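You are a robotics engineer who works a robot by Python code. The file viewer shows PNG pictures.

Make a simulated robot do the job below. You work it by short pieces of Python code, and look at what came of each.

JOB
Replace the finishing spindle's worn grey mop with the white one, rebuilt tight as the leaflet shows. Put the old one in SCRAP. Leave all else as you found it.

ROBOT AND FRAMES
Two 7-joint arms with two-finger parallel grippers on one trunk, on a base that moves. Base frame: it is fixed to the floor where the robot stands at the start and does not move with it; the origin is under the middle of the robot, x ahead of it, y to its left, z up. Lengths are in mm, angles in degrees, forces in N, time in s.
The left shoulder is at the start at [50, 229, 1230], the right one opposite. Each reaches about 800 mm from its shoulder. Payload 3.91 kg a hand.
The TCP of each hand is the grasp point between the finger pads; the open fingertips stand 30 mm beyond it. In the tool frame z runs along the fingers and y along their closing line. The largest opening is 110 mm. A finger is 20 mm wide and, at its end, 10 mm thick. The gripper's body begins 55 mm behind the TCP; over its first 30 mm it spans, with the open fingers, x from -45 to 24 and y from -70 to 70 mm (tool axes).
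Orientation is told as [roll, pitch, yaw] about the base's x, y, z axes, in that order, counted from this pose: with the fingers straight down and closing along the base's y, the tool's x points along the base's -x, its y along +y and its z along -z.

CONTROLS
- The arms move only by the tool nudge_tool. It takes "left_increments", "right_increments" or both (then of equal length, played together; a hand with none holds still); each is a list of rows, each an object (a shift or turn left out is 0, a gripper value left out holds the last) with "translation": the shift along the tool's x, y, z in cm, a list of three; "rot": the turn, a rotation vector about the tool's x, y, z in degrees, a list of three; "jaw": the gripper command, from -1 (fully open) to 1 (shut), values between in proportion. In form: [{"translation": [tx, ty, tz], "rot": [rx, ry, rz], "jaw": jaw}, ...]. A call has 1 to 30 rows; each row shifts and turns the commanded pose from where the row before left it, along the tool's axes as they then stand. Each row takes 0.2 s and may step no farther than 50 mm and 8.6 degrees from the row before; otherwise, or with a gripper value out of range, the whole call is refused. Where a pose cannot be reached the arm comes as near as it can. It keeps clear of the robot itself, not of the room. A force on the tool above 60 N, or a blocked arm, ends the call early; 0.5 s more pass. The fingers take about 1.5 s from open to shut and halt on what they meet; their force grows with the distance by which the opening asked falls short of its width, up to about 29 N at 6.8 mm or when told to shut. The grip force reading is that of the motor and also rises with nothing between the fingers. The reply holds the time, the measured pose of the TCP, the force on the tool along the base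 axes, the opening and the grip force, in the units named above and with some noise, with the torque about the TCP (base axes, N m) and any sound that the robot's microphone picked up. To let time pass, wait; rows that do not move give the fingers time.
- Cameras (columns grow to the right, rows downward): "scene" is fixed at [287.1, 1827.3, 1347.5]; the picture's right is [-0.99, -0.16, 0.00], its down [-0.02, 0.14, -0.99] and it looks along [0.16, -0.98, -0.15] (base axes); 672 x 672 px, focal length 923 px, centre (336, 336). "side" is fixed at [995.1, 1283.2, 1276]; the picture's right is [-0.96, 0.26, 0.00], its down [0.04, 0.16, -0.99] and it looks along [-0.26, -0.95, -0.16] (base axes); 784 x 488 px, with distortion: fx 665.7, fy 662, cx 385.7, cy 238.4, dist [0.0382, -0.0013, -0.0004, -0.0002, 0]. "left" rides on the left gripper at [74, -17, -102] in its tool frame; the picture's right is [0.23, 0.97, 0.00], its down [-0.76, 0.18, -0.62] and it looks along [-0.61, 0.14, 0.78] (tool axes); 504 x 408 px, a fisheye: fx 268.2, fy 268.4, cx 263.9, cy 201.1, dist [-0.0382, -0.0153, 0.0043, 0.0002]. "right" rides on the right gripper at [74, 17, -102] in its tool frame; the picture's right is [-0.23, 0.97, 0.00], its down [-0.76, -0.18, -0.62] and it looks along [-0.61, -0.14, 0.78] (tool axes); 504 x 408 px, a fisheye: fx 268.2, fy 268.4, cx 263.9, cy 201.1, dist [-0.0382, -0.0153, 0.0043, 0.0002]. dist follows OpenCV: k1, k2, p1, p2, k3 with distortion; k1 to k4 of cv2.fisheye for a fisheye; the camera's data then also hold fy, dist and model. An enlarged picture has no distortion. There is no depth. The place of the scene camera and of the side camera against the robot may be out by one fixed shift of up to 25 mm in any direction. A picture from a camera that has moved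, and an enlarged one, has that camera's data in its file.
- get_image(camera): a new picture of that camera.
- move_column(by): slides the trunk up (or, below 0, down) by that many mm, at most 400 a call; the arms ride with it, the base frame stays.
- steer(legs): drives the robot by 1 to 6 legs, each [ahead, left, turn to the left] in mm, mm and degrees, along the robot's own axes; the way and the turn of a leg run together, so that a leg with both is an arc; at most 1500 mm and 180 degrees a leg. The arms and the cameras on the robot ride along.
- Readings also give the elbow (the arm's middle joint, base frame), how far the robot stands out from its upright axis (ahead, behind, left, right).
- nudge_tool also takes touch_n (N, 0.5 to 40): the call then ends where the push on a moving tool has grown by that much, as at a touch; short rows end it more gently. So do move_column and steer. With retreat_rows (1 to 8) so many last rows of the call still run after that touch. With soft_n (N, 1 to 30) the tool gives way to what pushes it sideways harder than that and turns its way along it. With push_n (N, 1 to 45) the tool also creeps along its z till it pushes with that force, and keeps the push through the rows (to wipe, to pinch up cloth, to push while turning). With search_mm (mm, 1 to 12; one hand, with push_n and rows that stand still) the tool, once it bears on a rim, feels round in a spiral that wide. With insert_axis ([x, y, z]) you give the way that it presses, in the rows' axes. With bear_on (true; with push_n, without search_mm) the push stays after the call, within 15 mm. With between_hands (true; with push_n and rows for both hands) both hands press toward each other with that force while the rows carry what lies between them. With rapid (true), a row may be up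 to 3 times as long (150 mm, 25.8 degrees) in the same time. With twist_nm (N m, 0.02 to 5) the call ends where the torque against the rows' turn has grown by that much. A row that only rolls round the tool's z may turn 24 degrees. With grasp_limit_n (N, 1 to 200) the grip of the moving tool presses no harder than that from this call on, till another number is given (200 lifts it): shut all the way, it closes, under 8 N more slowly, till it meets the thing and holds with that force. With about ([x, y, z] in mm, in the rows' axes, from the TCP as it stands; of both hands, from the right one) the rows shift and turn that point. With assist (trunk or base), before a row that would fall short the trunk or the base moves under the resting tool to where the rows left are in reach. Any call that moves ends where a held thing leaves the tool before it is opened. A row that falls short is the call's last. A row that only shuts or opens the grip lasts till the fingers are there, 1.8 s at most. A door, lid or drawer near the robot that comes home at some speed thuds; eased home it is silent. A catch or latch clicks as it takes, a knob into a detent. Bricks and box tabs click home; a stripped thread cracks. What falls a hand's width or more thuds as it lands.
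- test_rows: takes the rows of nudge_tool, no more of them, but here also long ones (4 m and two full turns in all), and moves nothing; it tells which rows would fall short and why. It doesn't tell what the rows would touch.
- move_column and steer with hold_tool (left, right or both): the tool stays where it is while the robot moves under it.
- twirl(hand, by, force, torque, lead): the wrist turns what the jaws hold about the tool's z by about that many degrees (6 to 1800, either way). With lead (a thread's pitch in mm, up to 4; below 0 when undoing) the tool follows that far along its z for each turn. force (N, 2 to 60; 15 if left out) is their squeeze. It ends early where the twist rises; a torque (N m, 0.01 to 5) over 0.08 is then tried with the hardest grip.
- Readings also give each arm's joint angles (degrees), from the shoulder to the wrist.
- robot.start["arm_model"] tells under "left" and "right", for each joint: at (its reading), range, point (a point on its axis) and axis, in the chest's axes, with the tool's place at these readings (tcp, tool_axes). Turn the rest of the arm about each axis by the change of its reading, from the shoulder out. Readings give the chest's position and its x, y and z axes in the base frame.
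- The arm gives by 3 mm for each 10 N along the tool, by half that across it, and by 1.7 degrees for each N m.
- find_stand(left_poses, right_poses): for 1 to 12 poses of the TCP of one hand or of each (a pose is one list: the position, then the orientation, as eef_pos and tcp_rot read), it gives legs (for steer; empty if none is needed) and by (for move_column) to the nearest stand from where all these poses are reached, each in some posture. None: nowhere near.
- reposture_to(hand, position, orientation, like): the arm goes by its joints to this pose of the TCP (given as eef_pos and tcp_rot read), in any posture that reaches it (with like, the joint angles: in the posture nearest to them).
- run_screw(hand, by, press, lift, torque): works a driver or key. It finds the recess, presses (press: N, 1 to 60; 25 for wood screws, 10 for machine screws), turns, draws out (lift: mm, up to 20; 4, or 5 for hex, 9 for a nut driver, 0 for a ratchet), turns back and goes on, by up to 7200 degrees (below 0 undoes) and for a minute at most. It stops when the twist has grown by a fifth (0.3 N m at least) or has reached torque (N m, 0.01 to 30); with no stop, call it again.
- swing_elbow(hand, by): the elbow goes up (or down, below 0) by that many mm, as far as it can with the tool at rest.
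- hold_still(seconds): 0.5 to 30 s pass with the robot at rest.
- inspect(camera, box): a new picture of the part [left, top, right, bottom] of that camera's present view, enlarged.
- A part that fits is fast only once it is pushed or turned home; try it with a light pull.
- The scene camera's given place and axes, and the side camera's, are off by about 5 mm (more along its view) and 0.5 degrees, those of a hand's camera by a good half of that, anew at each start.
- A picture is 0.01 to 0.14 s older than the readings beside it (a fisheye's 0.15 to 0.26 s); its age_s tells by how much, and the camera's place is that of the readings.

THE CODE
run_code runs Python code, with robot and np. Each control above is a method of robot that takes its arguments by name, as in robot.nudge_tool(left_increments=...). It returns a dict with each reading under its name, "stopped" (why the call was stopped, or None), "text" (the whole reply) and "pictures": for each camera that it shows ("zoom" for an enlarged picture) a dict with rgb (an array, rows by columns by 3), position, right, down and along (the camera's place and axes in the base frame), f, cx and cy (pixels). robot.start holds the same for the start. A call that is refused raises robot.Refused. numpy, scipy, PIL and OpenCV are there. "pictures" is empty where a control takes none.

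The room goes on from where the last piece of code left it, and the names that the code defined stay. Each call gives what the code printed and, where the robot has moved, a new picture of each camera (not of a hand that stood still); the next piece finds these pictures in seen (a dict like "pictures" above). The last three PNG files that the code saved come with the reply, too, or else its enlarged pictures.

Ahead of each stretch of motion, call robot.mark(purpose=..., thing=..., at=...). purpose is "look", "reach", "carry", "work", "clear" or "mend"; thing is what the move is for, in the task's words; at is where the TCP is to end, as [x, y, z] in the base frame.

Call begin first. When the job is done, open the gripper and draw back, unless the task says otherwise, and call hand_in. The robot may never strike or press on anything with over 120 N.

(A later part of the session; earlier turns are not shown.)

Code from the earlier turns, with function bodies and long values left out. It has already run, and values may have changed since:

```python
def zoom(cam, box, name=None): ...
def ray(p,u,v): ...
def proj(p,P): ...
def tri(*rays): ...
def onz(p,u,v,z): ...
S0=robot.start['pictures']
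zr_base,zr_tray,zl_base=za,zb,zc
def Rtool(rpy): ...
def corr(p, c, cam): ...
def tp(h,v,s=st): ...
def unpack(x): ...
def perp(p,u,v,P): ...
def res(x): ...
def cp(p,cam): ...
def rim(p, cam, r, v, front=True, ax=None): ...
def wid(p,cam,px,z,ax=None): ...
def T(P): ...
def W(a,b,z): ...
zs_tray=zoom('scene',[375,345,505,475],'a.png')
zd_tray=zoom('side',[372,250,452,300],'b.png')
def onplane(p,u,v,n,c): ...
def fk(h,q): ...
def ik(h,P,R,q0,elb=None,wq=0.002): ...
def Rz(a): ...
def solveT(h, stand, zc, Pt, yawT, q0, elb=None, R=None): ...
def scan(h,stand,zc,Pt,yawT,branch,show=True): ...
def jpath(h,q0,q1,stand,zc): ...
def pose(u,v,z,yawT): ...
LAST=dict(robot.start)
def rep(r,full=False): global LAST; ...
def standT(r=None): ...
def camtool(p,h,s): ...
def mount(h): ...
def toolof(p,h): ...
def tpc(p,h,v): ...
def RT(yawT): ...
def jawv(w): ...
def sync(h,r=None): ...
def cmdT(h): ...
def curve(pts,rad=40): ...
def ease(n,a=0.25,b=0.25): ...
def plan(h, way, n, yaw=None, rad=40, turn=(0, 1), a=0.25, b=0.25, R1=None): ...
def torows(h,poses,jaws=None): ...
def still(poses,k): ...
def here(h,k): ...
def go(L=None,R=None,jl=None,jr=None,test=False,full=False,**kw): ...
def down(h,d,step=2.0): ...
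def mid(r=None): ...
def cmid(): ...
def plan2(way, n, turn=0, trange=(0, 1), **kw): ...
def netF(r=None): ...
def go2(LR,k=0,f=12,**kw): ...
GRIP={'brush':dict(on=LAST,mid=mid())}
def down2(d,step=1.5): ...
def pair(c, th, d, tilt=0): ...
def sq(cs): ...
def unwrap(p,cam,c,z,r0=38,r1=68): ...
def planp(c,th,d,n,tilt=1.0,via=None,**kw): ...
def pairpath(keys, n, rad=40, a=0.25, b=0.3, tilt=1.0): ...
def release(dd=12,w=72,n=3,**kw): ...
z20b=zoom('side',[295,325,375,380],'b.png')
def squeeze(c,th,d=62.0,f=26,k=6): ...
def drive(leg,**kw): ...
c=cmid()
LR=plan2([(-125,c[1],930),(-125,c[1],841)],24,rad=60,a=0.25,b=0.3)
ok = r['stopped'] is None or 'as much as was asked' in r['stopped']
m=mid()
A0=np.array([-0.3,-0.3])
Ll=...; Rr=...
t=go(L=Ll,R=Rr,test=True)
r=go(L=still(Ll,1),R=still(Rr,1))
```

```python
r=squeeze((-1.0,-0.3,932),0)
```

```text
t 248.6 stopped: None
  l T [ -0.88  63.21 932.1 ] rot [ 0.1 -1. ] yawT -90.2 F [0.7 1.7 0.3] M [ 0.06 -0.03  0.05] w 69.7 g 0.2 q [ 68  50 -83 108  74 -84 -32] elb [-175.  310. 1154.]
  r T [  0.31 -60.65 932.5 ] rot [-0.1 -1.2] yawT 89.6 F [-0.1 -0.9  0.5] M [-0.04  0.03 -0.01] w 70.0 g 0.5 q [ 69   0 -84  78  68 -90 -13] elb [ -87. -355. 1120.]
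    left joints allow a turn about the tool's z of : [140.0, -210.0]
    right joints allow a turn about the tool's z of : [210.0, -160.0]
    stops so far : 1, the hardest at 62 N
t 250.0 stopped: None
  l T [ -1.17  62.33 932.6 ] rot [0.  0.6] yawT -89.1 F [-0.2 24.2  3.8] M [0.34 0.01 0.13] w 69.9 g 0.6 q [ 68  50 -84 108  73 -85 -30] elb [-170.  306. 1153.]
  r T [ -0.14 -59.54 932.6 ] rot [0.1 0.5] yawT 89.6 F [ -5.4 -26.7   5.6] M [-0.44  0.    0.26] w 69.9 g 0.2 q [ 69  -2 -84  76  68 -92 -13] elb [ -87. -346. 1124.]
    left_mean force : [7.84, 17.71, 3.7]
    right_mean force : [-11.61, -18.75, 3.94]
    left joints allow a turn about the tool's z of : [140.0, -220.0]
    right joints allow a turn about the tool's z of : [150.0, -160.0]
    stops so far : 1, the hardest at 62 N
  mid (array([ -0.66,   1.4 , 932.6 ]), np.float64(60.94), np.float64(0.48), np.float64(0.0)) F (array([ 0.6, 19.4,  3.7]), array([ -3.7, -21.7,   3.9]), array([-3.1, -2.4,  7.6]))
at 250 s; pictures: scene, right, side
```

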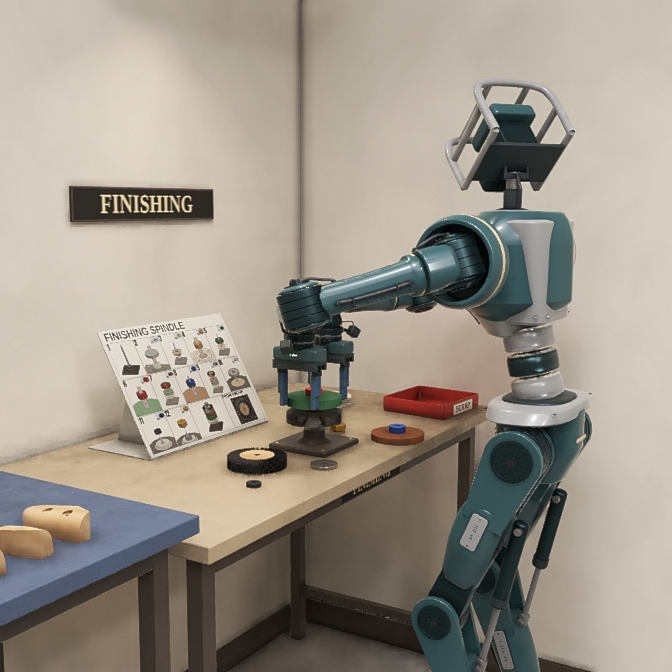

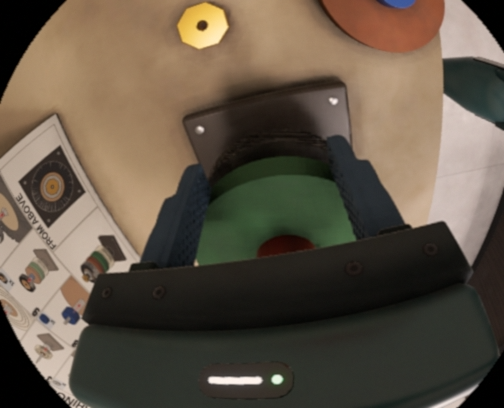

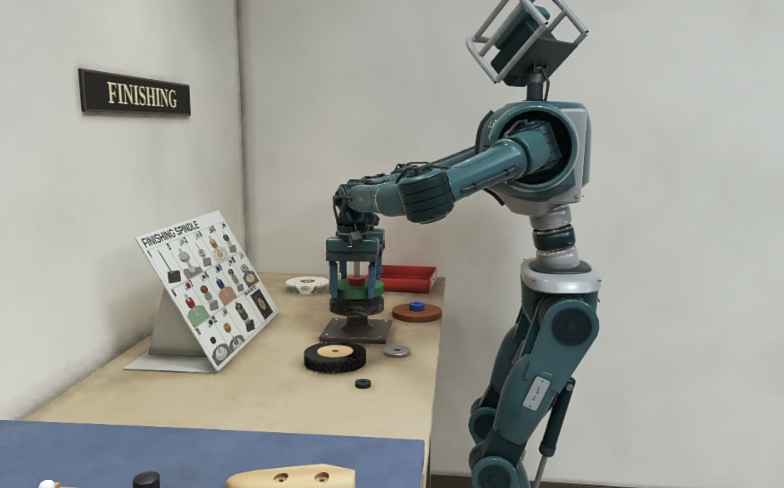

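```python
GRIP['green']=dict(on=LAST,mid=mid())
robot.mark(purpose='carry',thing='green wheel with the red spacer, to lie on the brush',at=list(W(14,199,860)))
c=cmid()
LR=plan2([(c[0]-1.3,c[1]-0.8,c[2]+6),(c[0]-1.8,c[1]-0.8,c[2]+147)],17,rad=2,a=0.3,b=0.25)
r=go2(LR,k=1,f=26,jl={0:0},jr={0:0},grasp_limit_n=10)
z27s=zoom('scene',[270,300,360,390],'a.png'); z27d=zoom('side',[310,200,400,290],'b.png')
q=cp(z20b,'side'); s=sq([T(onz(q,*uv,826)) for uv in [(367,219),(425,221),(419,240),(360,238)]]); print('brush',s)
```

```text
t 253.8 stopped: None
  l T [  -0.14   60.59 1077.7 ] rot [-0.1  0.6] yawT -89.3 F [ 1.6 25.1 -0.3] M [ 0.49 -0.06  0.05] w 69.8 g 8.3 q [  82   50  -73  112   89 -102  -28] elb [-158.  310. 1206.]
  r T [  -1.12  -61.66 1078.6 ] rot [0.3 0.6] yawT 89.5 F [ -2.1 -25.7  -1.4] M [-0.6   0.09  0.15] w 69.8 g 8.4 q [  81   -3  -72   80   78 -106  -10] elb [ -71. -341. 1190.]
    left joints allow a turn about the tool's z of : [140.0, -200.0]
    right joints allow a turn about the tool's z of : [150.0, -160.0]
    stops so far : 1, the hardest at 62 N
  mid (array([  -0.63,   -0.53, 1078.15]), np.float64(61.13), np.float64(-0.46), np.float64(-0.9)) F (array([ 1.6, 25.1, -0.3]), array([ -2.1, -25.7,  -1.4]), array([-0.5, -0.5, -1.7]))
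brush (array([ 12.5 , 203.31, 826.  ]), np.float64(2.35), np.float64(13.23))
at 255 s; pictures: scene, right, left, side, a.png, b.png
```

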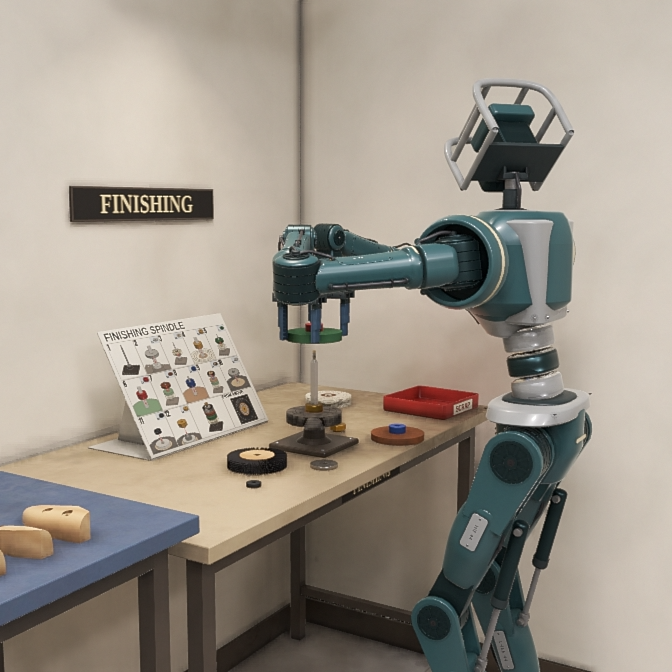

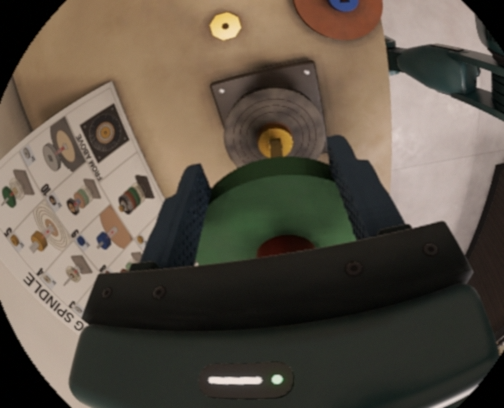

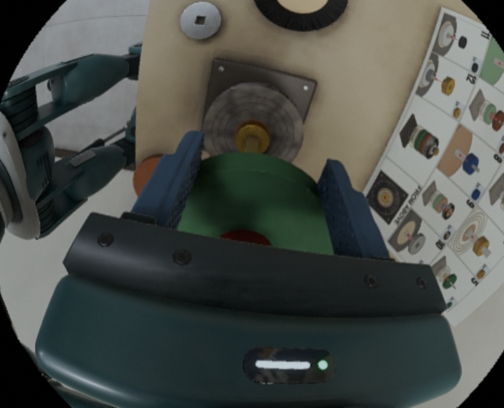

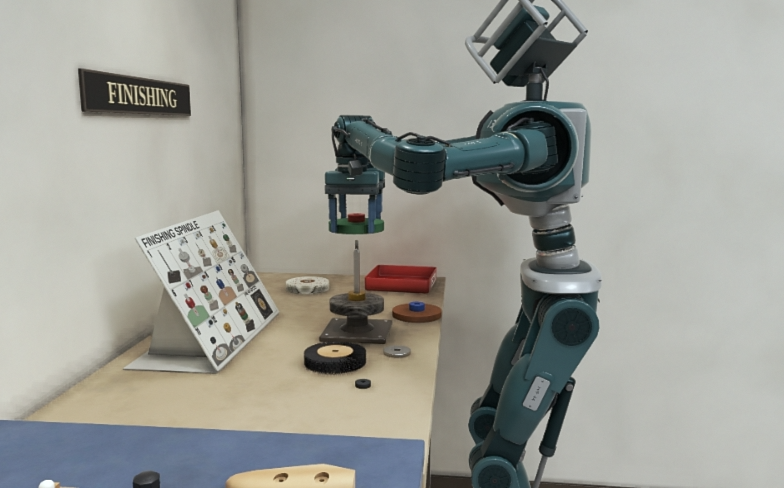

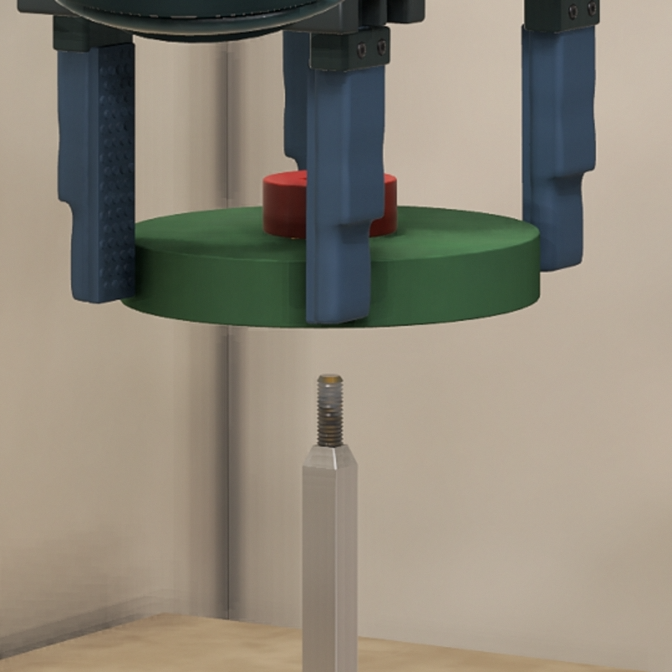

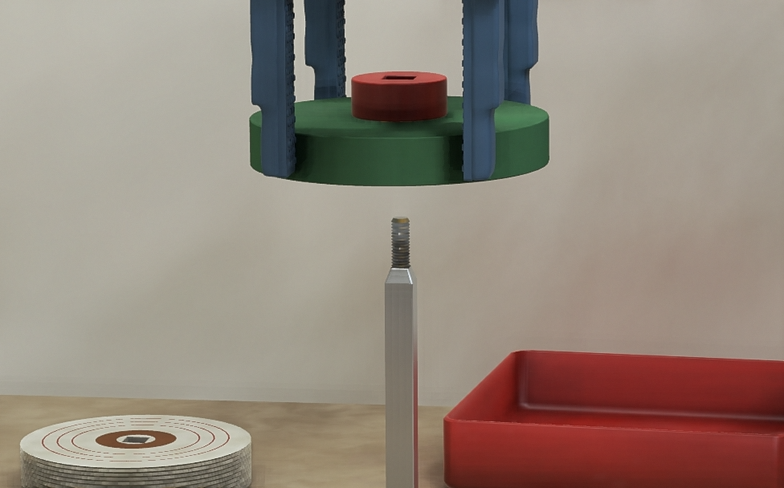

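```python
GRIP['green']['up']=LAST
def chestT(r=None):
    r=r or LAST; A=np.array(r['chest axes']); return T(r['chest position']), np.degrees(np.arctan2(A[0][1],A[0][0]))+22.1
def legto(pos,hd):
    p,h0=chestT(); d=np.r_[np.array(pos[:2])-p[:2],0]; dt=hd-h0
    v=Rz(-(h0+dt/2))@d/np.sinc(dt/360); return [float(round(v[0],1)),float(round(v[1],1)),float(round(dt,2))]
def legcarry(P,target,turn):
    p,h0=chestT(); rel=np.r_[np.array(P[:2])-p[:2],0]
    return legto(np.r_[target[:2],0]-Rz(turn)@rel,h0+turn)
leg=legcarry(mid()[0],(13,201),-15); print(leg)
r=drive(leg)
```

```text
[-52.8, 313.2, -15.0]
t 268.9 stopped: None
  l T [  27.32  258.78 1077.6 ] rot [-0.1  0.6] yawT -104.6 F [ 8.2 24.7  0.6] M [ 0.47 -0.14  0.08] w 69.8 g 8.1 q [  82   50  -73  112   89 -102  -28] elb [ -60.  534. 1206.]
  r T [  -2.43  140.39 1077.6 ] rot [0.3 0.7] yawT 74.4 F [ -9.2 -24.4  -1.3] M [-0.53  0.22  0.16] w 69.8 g 8.5 q [  81   -3  -72   80   78 -107  -10] elb [-143. -112. 1189.]
    stops so far : 1, the hardest at 62 N
  stand (np.float64(-432.0), np.float64(173.0), -15.4) chest [-435.65  170.95 1232.8 ] mid (array([  12.44,  199.59, 1077.6 ]), np.float64(61.03), np.float64(-14.1), np.float64(0.0)) cmid [  10.52  197.7  1079.6 ] F (array([ 8.2, 24.7,  0.6]), array([ -9.2, -24.4,  -1.3]), array([-1. ,  0.3, -0.7]))
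at 269 s; pictures: scene, right, left, side
```

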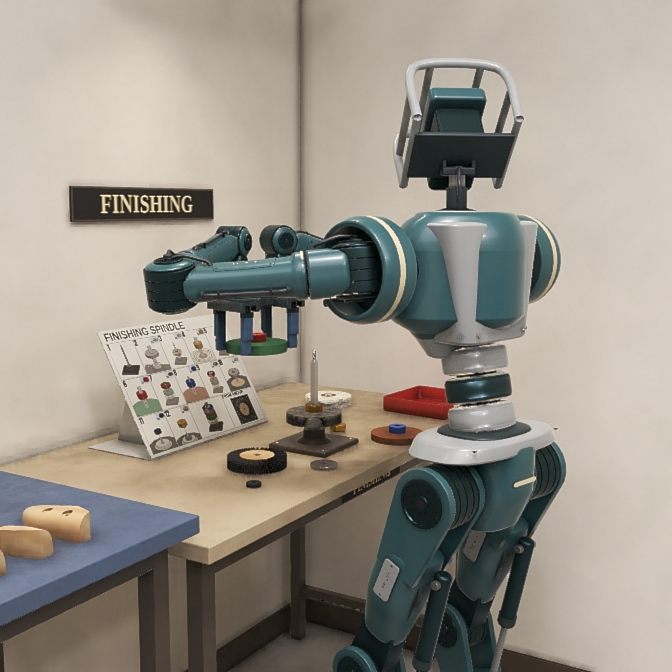

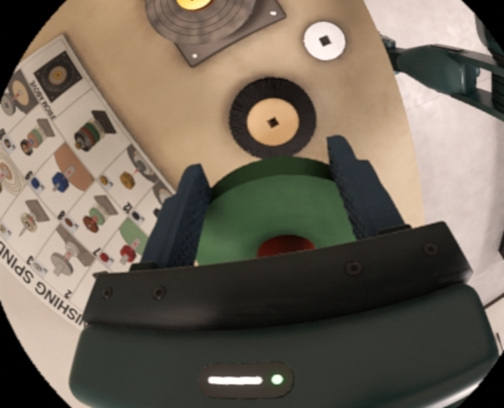

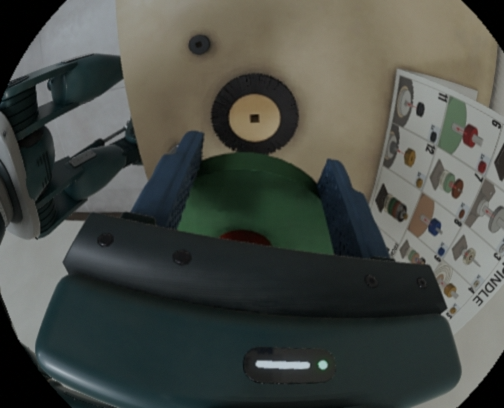

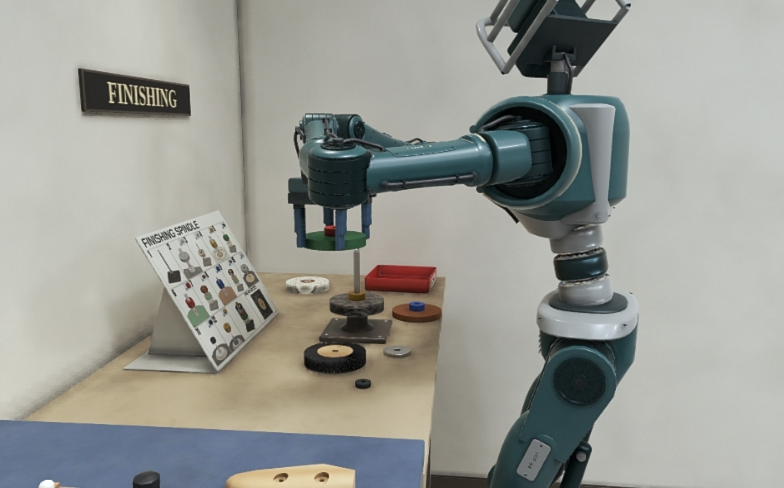

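```python
z28r=zoom('right',[243,91,303,151],'a.png'); z28l=zoom('left',[225,88,285,148],'b.png'); z28f=zoom('right',[300,15,350,65],'c.png')
c=cmid(); m=mid()[0]; off=c-m
LR=plan2([np.array([13,200,865])+off],18,a=0.25,b=0.35)
r=go2(LR,f=26)
if not r['stopped']:
    r=go2(down2(7.5,1.5),f=26,touch_n=4)
```

```text
t 277.2 stopped: None
  l T [ 28.52 258.73 863.8 ] rot [-0.1  1. ] yawT -104.3 F [ 9.4 23.9 -0.8] M [ 0.5  -0.21  0.06] w 69.8 g 8.5 q [ 60  47 -84 102  66 -80 -32] elb [ -75.  532. 1121.]
  r T [ -2.75 141.45 864.3 ] rot [0.3 0.7] yawT 74.5 F [ -9.5 -23.6  -0.4] M [-0.41  0.18  0.25] w 69.8 g 7.8 q [ 62  -4 -86  70  62 -86 -17] elb [-175. -100. 1088.]
    left joints allow a turn about the tool's z of : [140.0, -150.0]
    right joints allow a turn about the tool's z of : [140.0, -160.0]
    stops so far : 1, the hardest at 62 N
  mid (array([ 12.89, 200.09, 864.05]), np.float64(60.69), np.float64(-14.93), np.float64(-0.5)) F (array([ 9.4, 23.9, -0.8]), array([ -9.5, -23.6,  -0.4]), array([-0.1,  0.3, -1.2]))
t 279.0 stopped: stopped in row 5 (left hand): the force on the tool changed by as much as was asked; the commanded pose now lies on the row's line, as far along as the tool got
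  l T [ 29.02 259.37 860.  ] rot [0.2 1.4] yawT -104.2 F [0.9 4.1 1.5] M [-0.05 -0.26  0.09] w 66.0 g 5.9 q [ 59  47 -84 102  65 -80 -32] elb [ -79.  526. 1117.]
  r T [ -2.11 139.34 859.8 ] rot [0.1 0.9] yawT 74.7 F [-2.1 -3.2  0.4] M [-0.03  0.08  0.09] w 66.8 g 2.6 q [ 62  -4 -86  69  62 -86 -17] elb [-177.  -98. 1086.]
    left joints allow a turn about the tool's z of : [140.0, -250.0]
    right joints allow a turn about the tool's z of : [210.0, -160.0]
    stops so far : 1, the hardest at 62 N
  mid (array([ 13.46, 199.35, 859.9 ]), np.float64(62.0), np.float64(-14.54), np.float64(0.2)) F (array([0.9, 4.1, 1.5]), array([-2.1, -3.2,  0.4]), array([-1.2,  0.8,  1.9]))
at 279 s; pictures: scene, right, left, side, a.png, b.png, c.png
```

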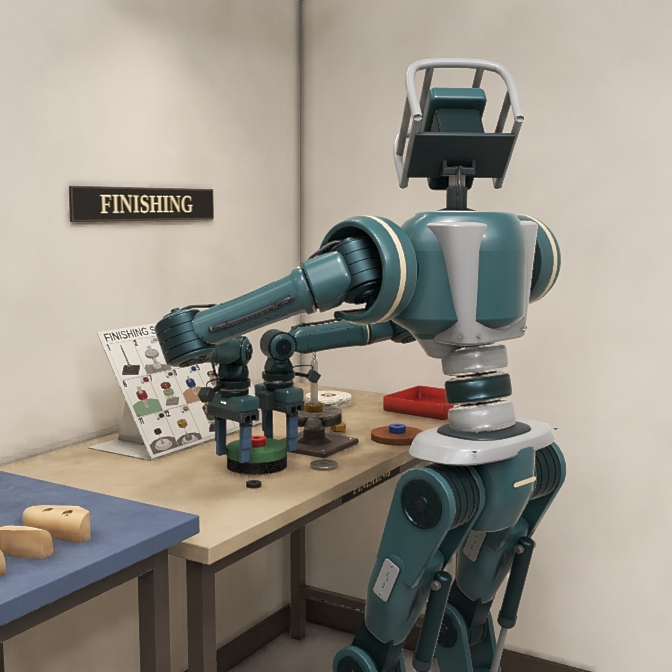

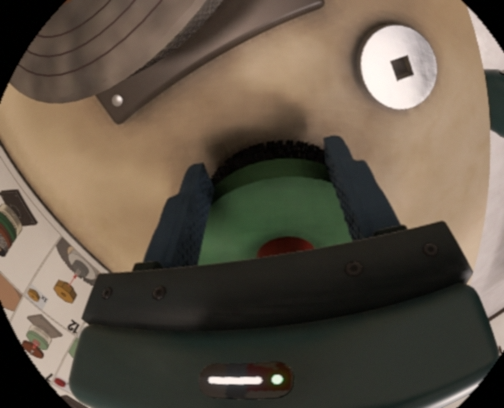

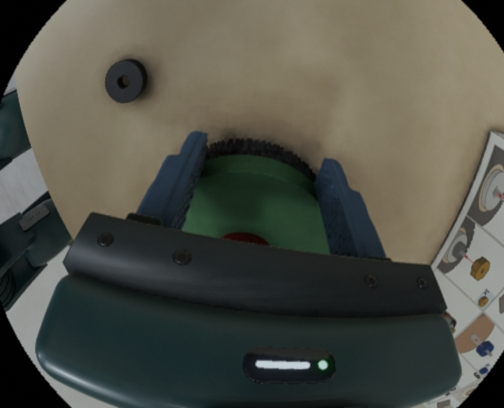

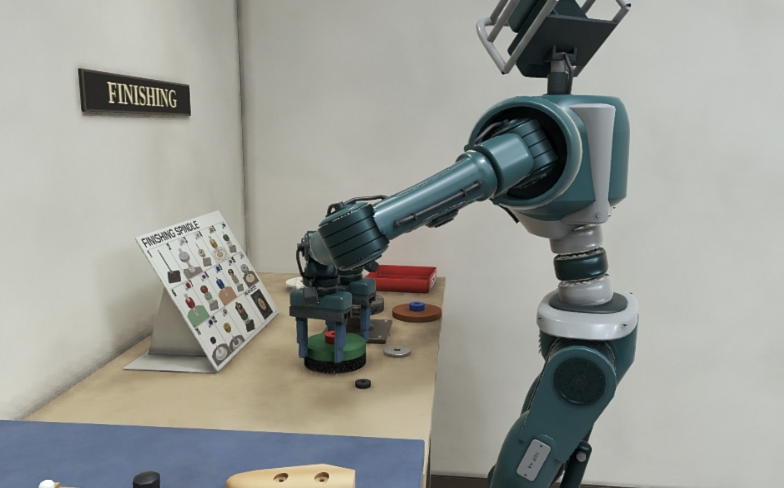

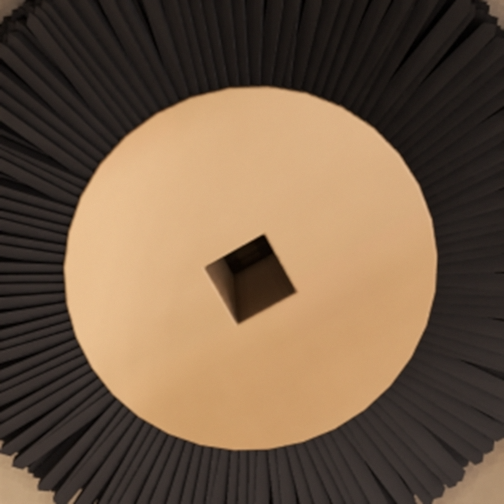

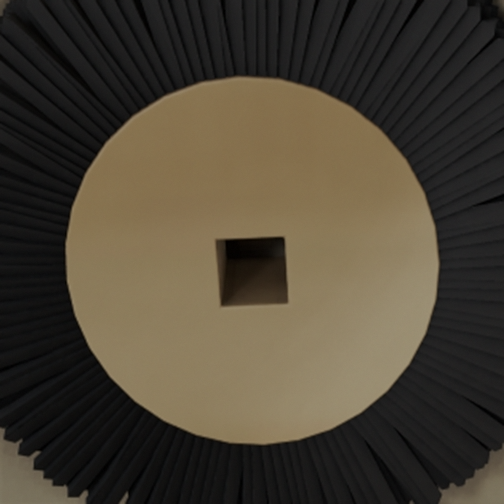

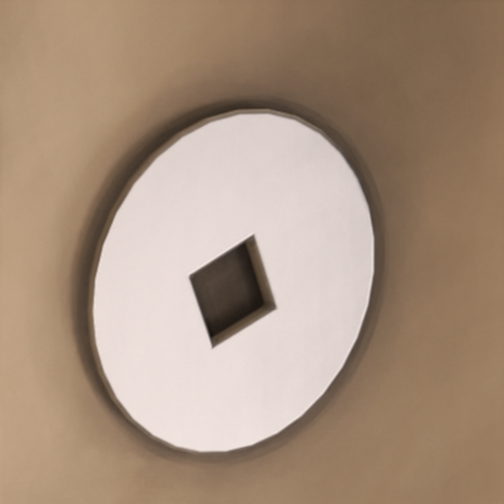

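```python
GRIP['green']['set']=mid(); GRIP['green']['stand']=chestT()
robot.mark(purpose='clear',thing='green wheel',at=list(W(13,200,900)))
r=release(dd=9,w=70,n=3)
for q,c,z in((cp(z28r,'right'),[(265,234),(297,292),(239,324),(205,267)],826),(cp(z28l,'left'),[(216,239),(285,236.5),(288,303),(220,306)],826),(cp(z28f,'right'),[(254,234),(276,307),(213,349),(189,275)],808)):
    print(sq([T(onz(q,*uv,z)) for uv in c]))
qs,qd=cp(zs_tray,'scene'),cp(zd_tray,'side')
P1,e=tri(ray(qs,362,311),ray(qd,553,292)); P2,e2=tri(ray(qs,533,250),ray(qd,628,167)); print(T(P1),e,T(P2),e2)
for uv in[(362,311),(44,265),(229,209),(533,250)]: print(T(onz(qs,*uv,840)))
for uv in[(137,112),(368,160),(176,287)]: print('rc',T(onz(cp(zr_tray,'right'),*uv,840)))
sd=cp(S0['side'],'side'); sc=cp(S0['scene'],'scene')
p,h0=chestT(); ey=Rz(h0-22.1)@[0,1,0]; ex=Rz(h0-22.1)@[1,0,0]; pw=W(*p)
for uv in[(541,345),(540,375),(528,405),(505,445),(490,470)]:
    P=onplane(sd,*uv,ey,pw@ey+130); print('leg front',round((P-pw)@ex),round(P[2]))
for uv in[(398,480),(378,560)]:
    P=onplane(sc,*uv,ey,pw@ey+150); print('leg front sc',round((P-pw)@ex),round(P[2]))
for uv in[(566,480),(560,520)]:
    P=onplane(sc,*uv,ex,pw@ex-120); print('leg side sc',round((P-pw)@ey),round(P[2]))
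print('wall', T(onz(cp(S0['right'],'right'),170,20,100)),T(onz(cp(S0['right'],'right'),168,60,100)))
```

```text
t 281.3 stopped: None
  l T [ 30.39 267.16 860.3 ] rot [-0.1  0.9] yawT -104.2 F [-0.3  1.1 -0.5] M [ 0.01  0.03 -0.02] w 70.3 g 0.1 q [ 59  48 -84 102  66 -79 -33] elb [ -80.  534. 1119.]
  r T [ -3.85 131.4  860.3 ] rot [-0.1  0.7] yawT 74.5 F [ 0.4 -0.1  0.9] M [0.01 0.03 0.03] w 70.1 g 0.1 q [ 62  -2 -86  71  61 -86 -17] elb [-179. -108. 1087.]
    left joints allow a turn about the tool's z of : [140.0, -250.0]
    right joints allow a turn about the tool's z of : [220.0, -160.0]
    stops so far : 1, the hardest at 62 N
(array([ 13.27, 199.28, 860.3 ]), np.float64(70.0), np.float64(-14.16), np.float64(0.0))
(array([ 13.8 , 199.54, 826.  ]), np.float64(1.43), np.float64(13.04))
(array([ 13.58, 200.06, 826.  ]), np.float64(0.85), np.float64(13.12))
(array([-104.69,  126.68,  808.  ]), np.float64(0.95), np.float64(13.98))
[-145.97 -384.88  839.17] [0.3, 0.3] [-160.87 -563.59  839.16] [0.2, 0.2]
[-148.01 -380.33  840.  ]
[  34.86 -393.24  840.  ]
[  19.6  -574.84  840.  ]
[-162.   -560.86  840.  ]
rc [-158.79 -570.88  840.  ]
rc [-147.43 -379.64  840.  ]
rc [  26.15 -583.91  840.  ]
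leg front 19 883
leg front 18 826
leg front 38 765
leg front 78 678
leg front 106 622
leg front sc 22 862
leg front sc 69 701
leg side sc -159 830
leg side sc -144 755
wall [-333.67 -686.72  100.  ] [-139.4  -678.39  100.  ]
at 281 s; pictures: scene, right, left, side
```

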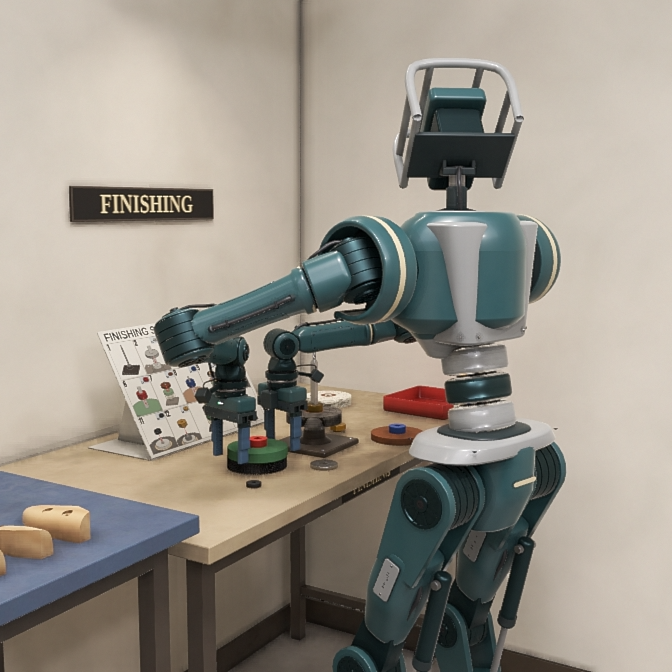

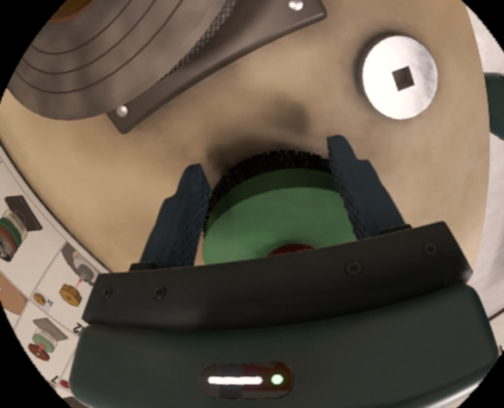

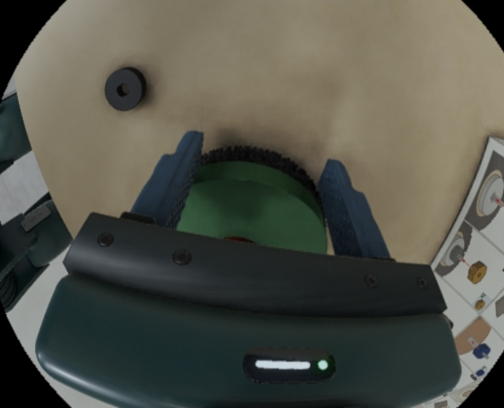

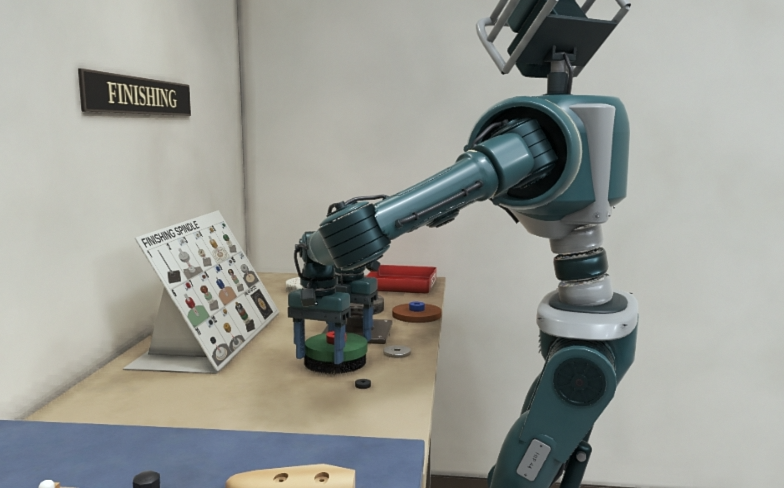

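```python
m=mid(); A0=np.array([-0.6,0.0]); TH2=-21
robot.mark(purpose='reach',thing='worn grey mop (with the yellow spacer), between both hands',at=list(W(A0[0],A0[1],892)))
Ll,Rr=pairpath([((m[0][0],m[0][1],1066),m[2],73),((A0[0],A0[1],1066),TH2,74),((A0[0],A0[1],905),TH2,72),((A0[0],A0[1],892),TH2,66.5)],28,rad=[85,45,6],a=0.2,b=0.25)
for i in range(0,28,2): print(T(Ll[i][0]),T(Rr[i][0]))
t=go(L=Ll,R=Rr,test=True)
if 'every row' in t['text']:
    r=go(L=still(Ll,1),R=still(Rr,1)); print(mid()); sync('left'); sync('right')
    z29s=zoom('scene',[270,360,360,450],'a.png'); z29d=zoom('side',[300,320,380,385],'b.png')
```

```text
[ 30.4  267.2  863.47] [ -3.86 131.35 863.47]
[ 30.49 267.54 887.35] [ -3.95 131.02 887.35]
[ 30.63 268.11 927.8 ] [ -4.09 130.45 927.8 ]
[ 30.8  268.75 973.13] [ -4.25 129.81 973.13]
[  30.82  264.   1017.91] [  -5.02  123.86 1017.91]
[  30.25  237.62 1053.24] [  -8.17   96.81 1053.24]
[  29.18  194.52 1065.64] [ -13.08   53.99 1065.64]
[  28.    148.94 1066.  ] [ -18.19    9.17 1066.  ]
[  26.81  103.32 1065.19] [ -23.29  -35.56 1065.19]
[  25.84   70.67 1037.46] [ -26.78  -66.88 1037.46]
[ 25.59  68.23 992.27] [-26.79 -68.23 992.27]
[ 25.4   67.72 948.35] [-26.6  -67.72 948.35]
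[ 25.24  67.31 913.12] [-26.44 -67.31 913.12]
[ 23.59  63.01 894.34] [-24.79 -63.01 894.34]
test: every row is in reach
t 287.2 stopped: None
  l T [ 23.44  62.07 892.1 ] rot [ 0.3 -1. ] yawT -111.0 F [-0.4 -0.1  0.6] M [-0.    0.01 -0.01] w 70.3 g 0.0 q [ 67  14 -85  81  69 -84 -29] elb [ -41.  359. 1112.]
  r T [-25.44 -61.28 891.6 ] rot [ 0.2 -1. ] yawT 68.7 F [0.6 0.8 0.5] M [-0.03  0.01  0.01] w 70.1 g 0.1 q [ 65  31 -83  93  69 -84 -22] elb [-246. -270. 1112.]
    left joints allow a turn about the tool's z of : [140.0, -240.0]
    right joints allow a turn about the tool's z of : [220.0, -150.0]
    stops so far : 1, the hardest at 62 N
(array([ -1.  ,   0.39, 891.85]), np.float64(66.34), np.float64(-21.62), np.float64(0.5))
at 287 s; pictures: scene, right, left, side, a.png, b.png
```

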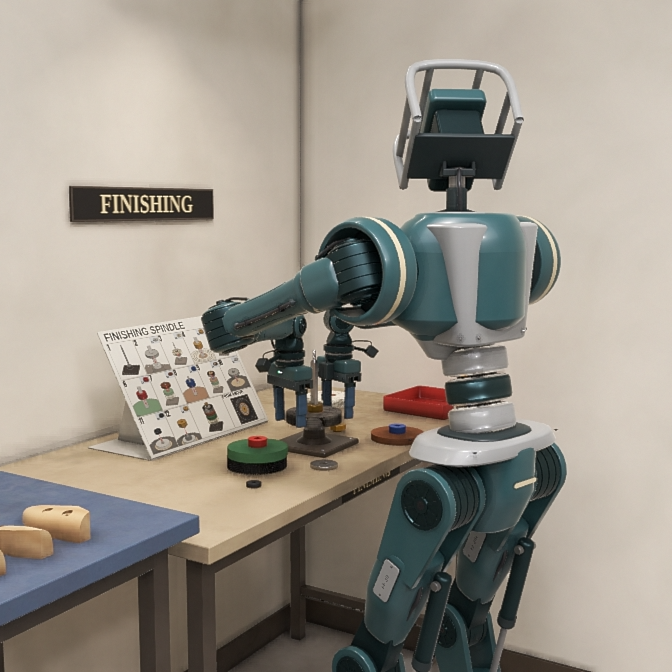

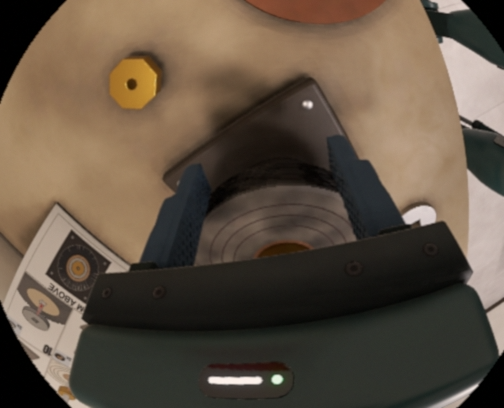

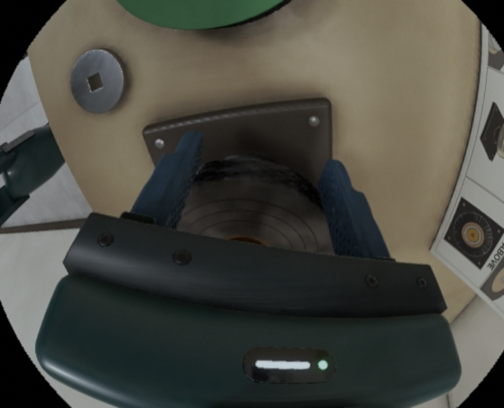

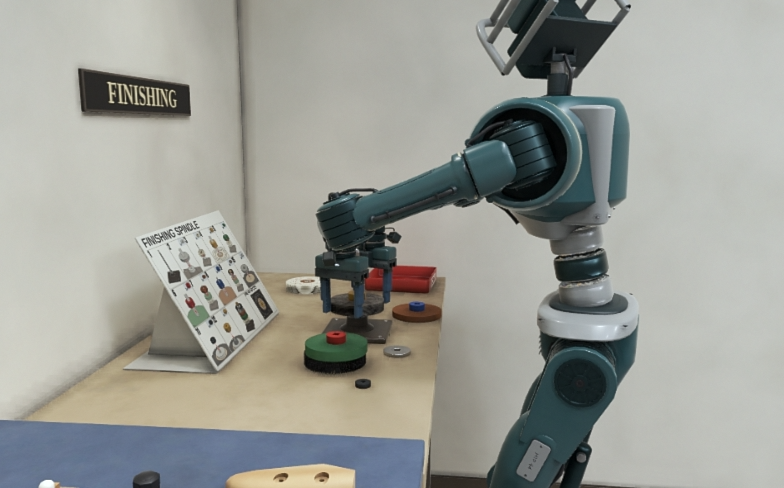

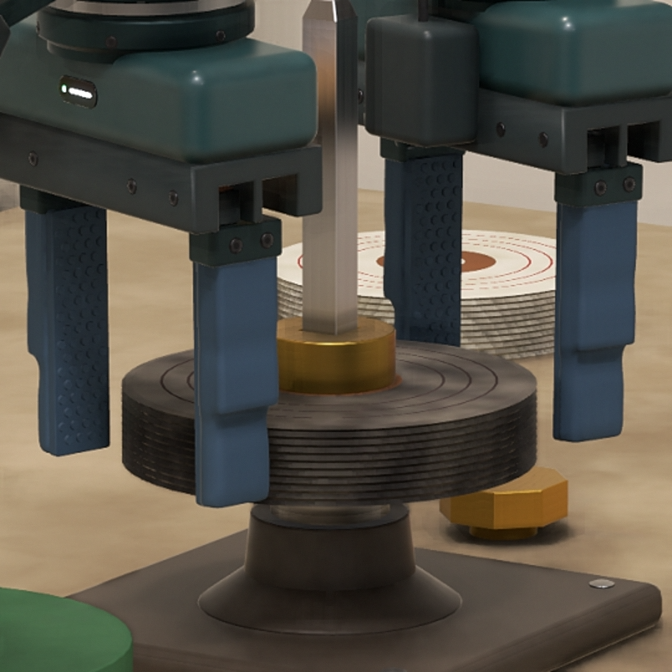

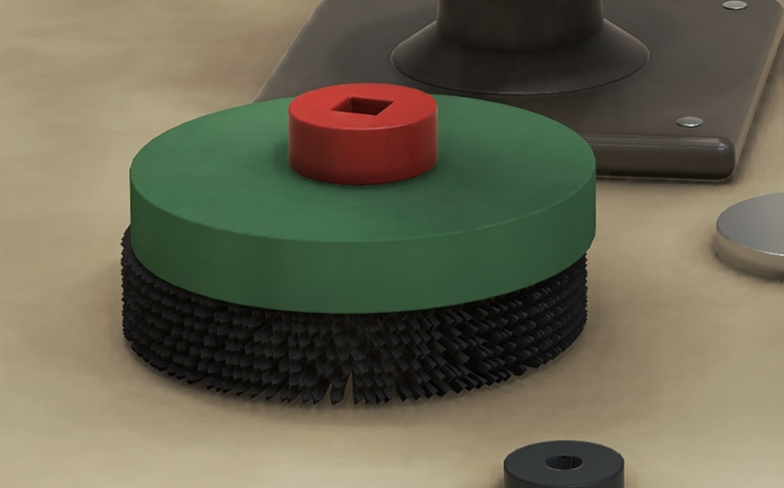

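```python
r=squeeze((-1.2,0.2,892),TH2,d=62.5)
```

```text
t 287.9 stopped: None
  l T [ 21.08  58.85 892.2 ] rot [-0.1 -0.6] yawT -111.1 F [-0.3  0.4  1.3] M [ 0.01 -0.01  0.  ] w 70.3 g 0.0 q [ 67  14 -85  80  69 -85 -29] elb [ -38.  353. 1115.]
  r T [-23.14 -58.19 894.1 ] rot [ 0.3 -0.9] yawT 69.3 F [ 0.4 -0.4  0.1] M [-0.01 -0.02  0.02] w 70.1 g 0.0 q [ 65  30 -83  93  69 -84 -23] elb [-243. -266. 1115.]
    left joints allow a turn about the tool's z of : [140.0, -240.0]
    right joints allow a turn about the tool's z of : [220.0, -150.0]
    stops so far : 1, the hardest at 62 N
t 289.3 stopped: None
  l T [ 20.55  56.15 892.7 ] rot [-0.2  0.9] yawT -110.6 F [ 7.5 24.1  4.2] M [ 0.29 -0.07 -0.07] w 70.3 g 0.9 q [ 68  12 -86  78  68 -86 -29] elb [ -38.  348. 1114.]
  r T [-22.85 -55.7  893.3 ] rot [0.2 0.9] yawT 68.7 F [-11.8 -23.1   4.8] M [-0.33  0.15  0.06] w 69.9 g 0.0 q [ 65  29 -83  92  68 -86 -22] elb [-237. -260. 1115.]
    left_mean force : [12.04, 14.79, 3.05]
    right_mean force : [-15.0, -13.01, 3.7]
    left joints allow a turn about the tool's z of : [140.0, -150.0]
    right joints allow a turn about the tool's z of : [150.0, -150.0]
    stops so far : 1, the hardest at 62 N
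  mid (array([ -1.15,   0.23, 893.  ]), np.float64(59.99), np.float64(-21.21), np.float64(-0.6)) F (array([ 5.6, 18.2,  3. ]), array([ -9. , -17.7,   3.7]), array([-3.4,  0.5,  6.8]))
at 289 s; pictures: scene, right, left, side
```

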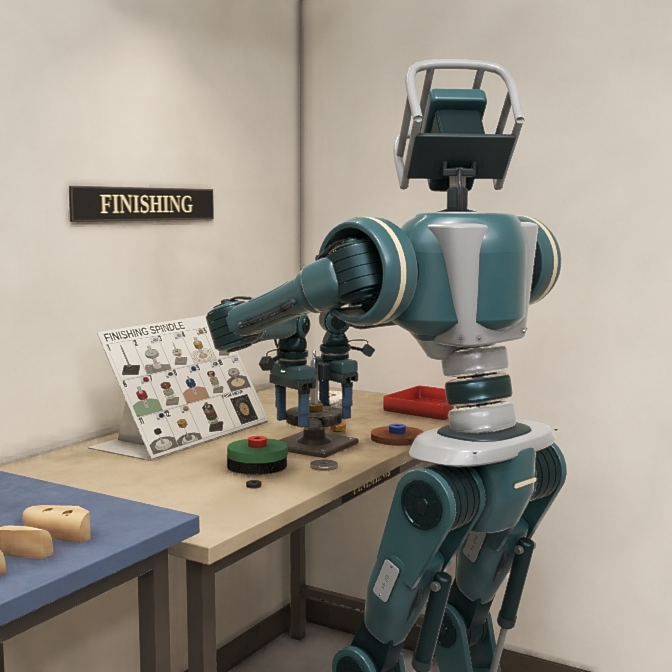

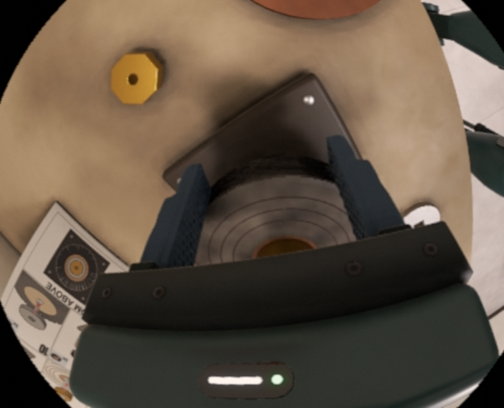

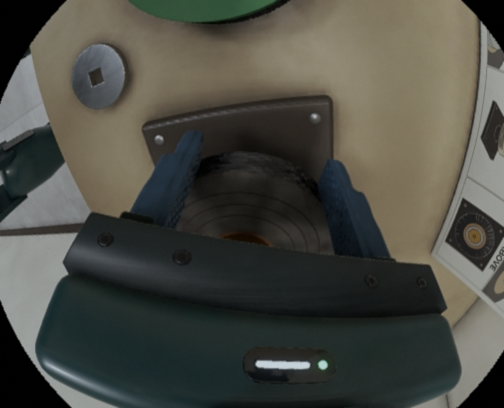

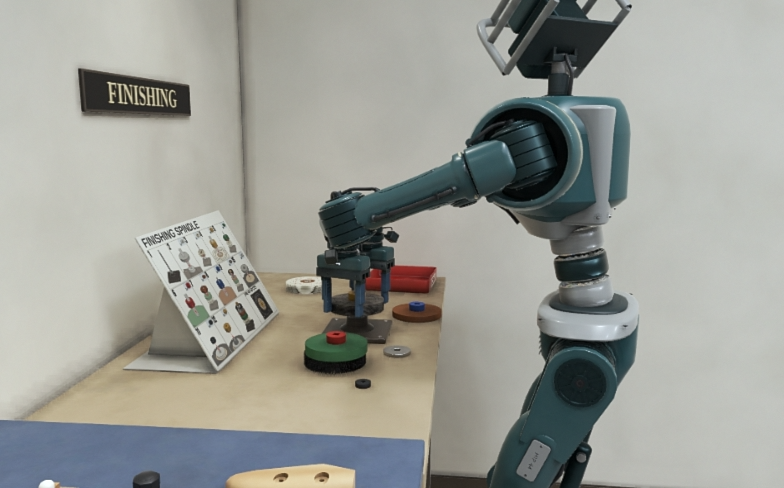

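```python
GRIP['old']=dict(on=LAST,mid=mid())
TRAY=np.array([-65,-478.])
robot.mark(purpose='carry',thing='worn grey mop to the SCRAP tray',at=list(W(*TRAY,837)))
c=cmid()
LR=plan2([(c[0]-1.3,c[1]+0.2,c[2]+6),(c[0]-1.8,c[1]+0.2,c[2]+180)],19,rad=2,a=0.3,b=0.2)
r=go2(LR,f=26,jl={0:0},jr={0:0},grasp_limit_n=10)
GRIP['old']['up']=LAST
z30s=zoom('scene',[270,300,360,390],'a.png'); z30d=zoom('side',[310,200,400,290],'b.png'); z30c=zoom('scene',[280,385,350,455],'c.png')
```

```text
t 293.6 stopped: None
  l T [  21.87   56.9  1070.2 ] rot [-0.4  0.9] yawT -110.5 F [ 8.  25.  -2.2] M [ 0.5  -0.29 -0.16] w 70.4 g 8.2 q [  82   13  -74   86   81 -104  -25] elb [ -19.  344. 1191.]
  r T [ -22.82  -55.25 1071.  ] rot [0.3 0.8] yawT 68.7 F [ -8.5 -24.4   0. ] M [-0.28  0.24  0.05] w 69.8 g 8.5 q [  80   29  -72   98   83 -105  -18] elb [-218. -267. 1187.]
    left joints allow a turn about the tool's z of : [140.0, -150.0]
    right joints allow a turn about the tool's z of : [150.0, -150.0]
    stops so far : 1, the hardest at 62 N
  mid (array([  -0.48,    0.82, 1070.6 ]), np.float64(60.37), np.float64(-21.73), np.float64(-0.8)) F (array([ 8. , 25. , -2.2]), array([ -8.5, -24.4,   0. ]), array([-0.5,  0.7, -2.2]))
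at 296 s; pictures: scene, right, left, side, a.png, b.png, c.png
```

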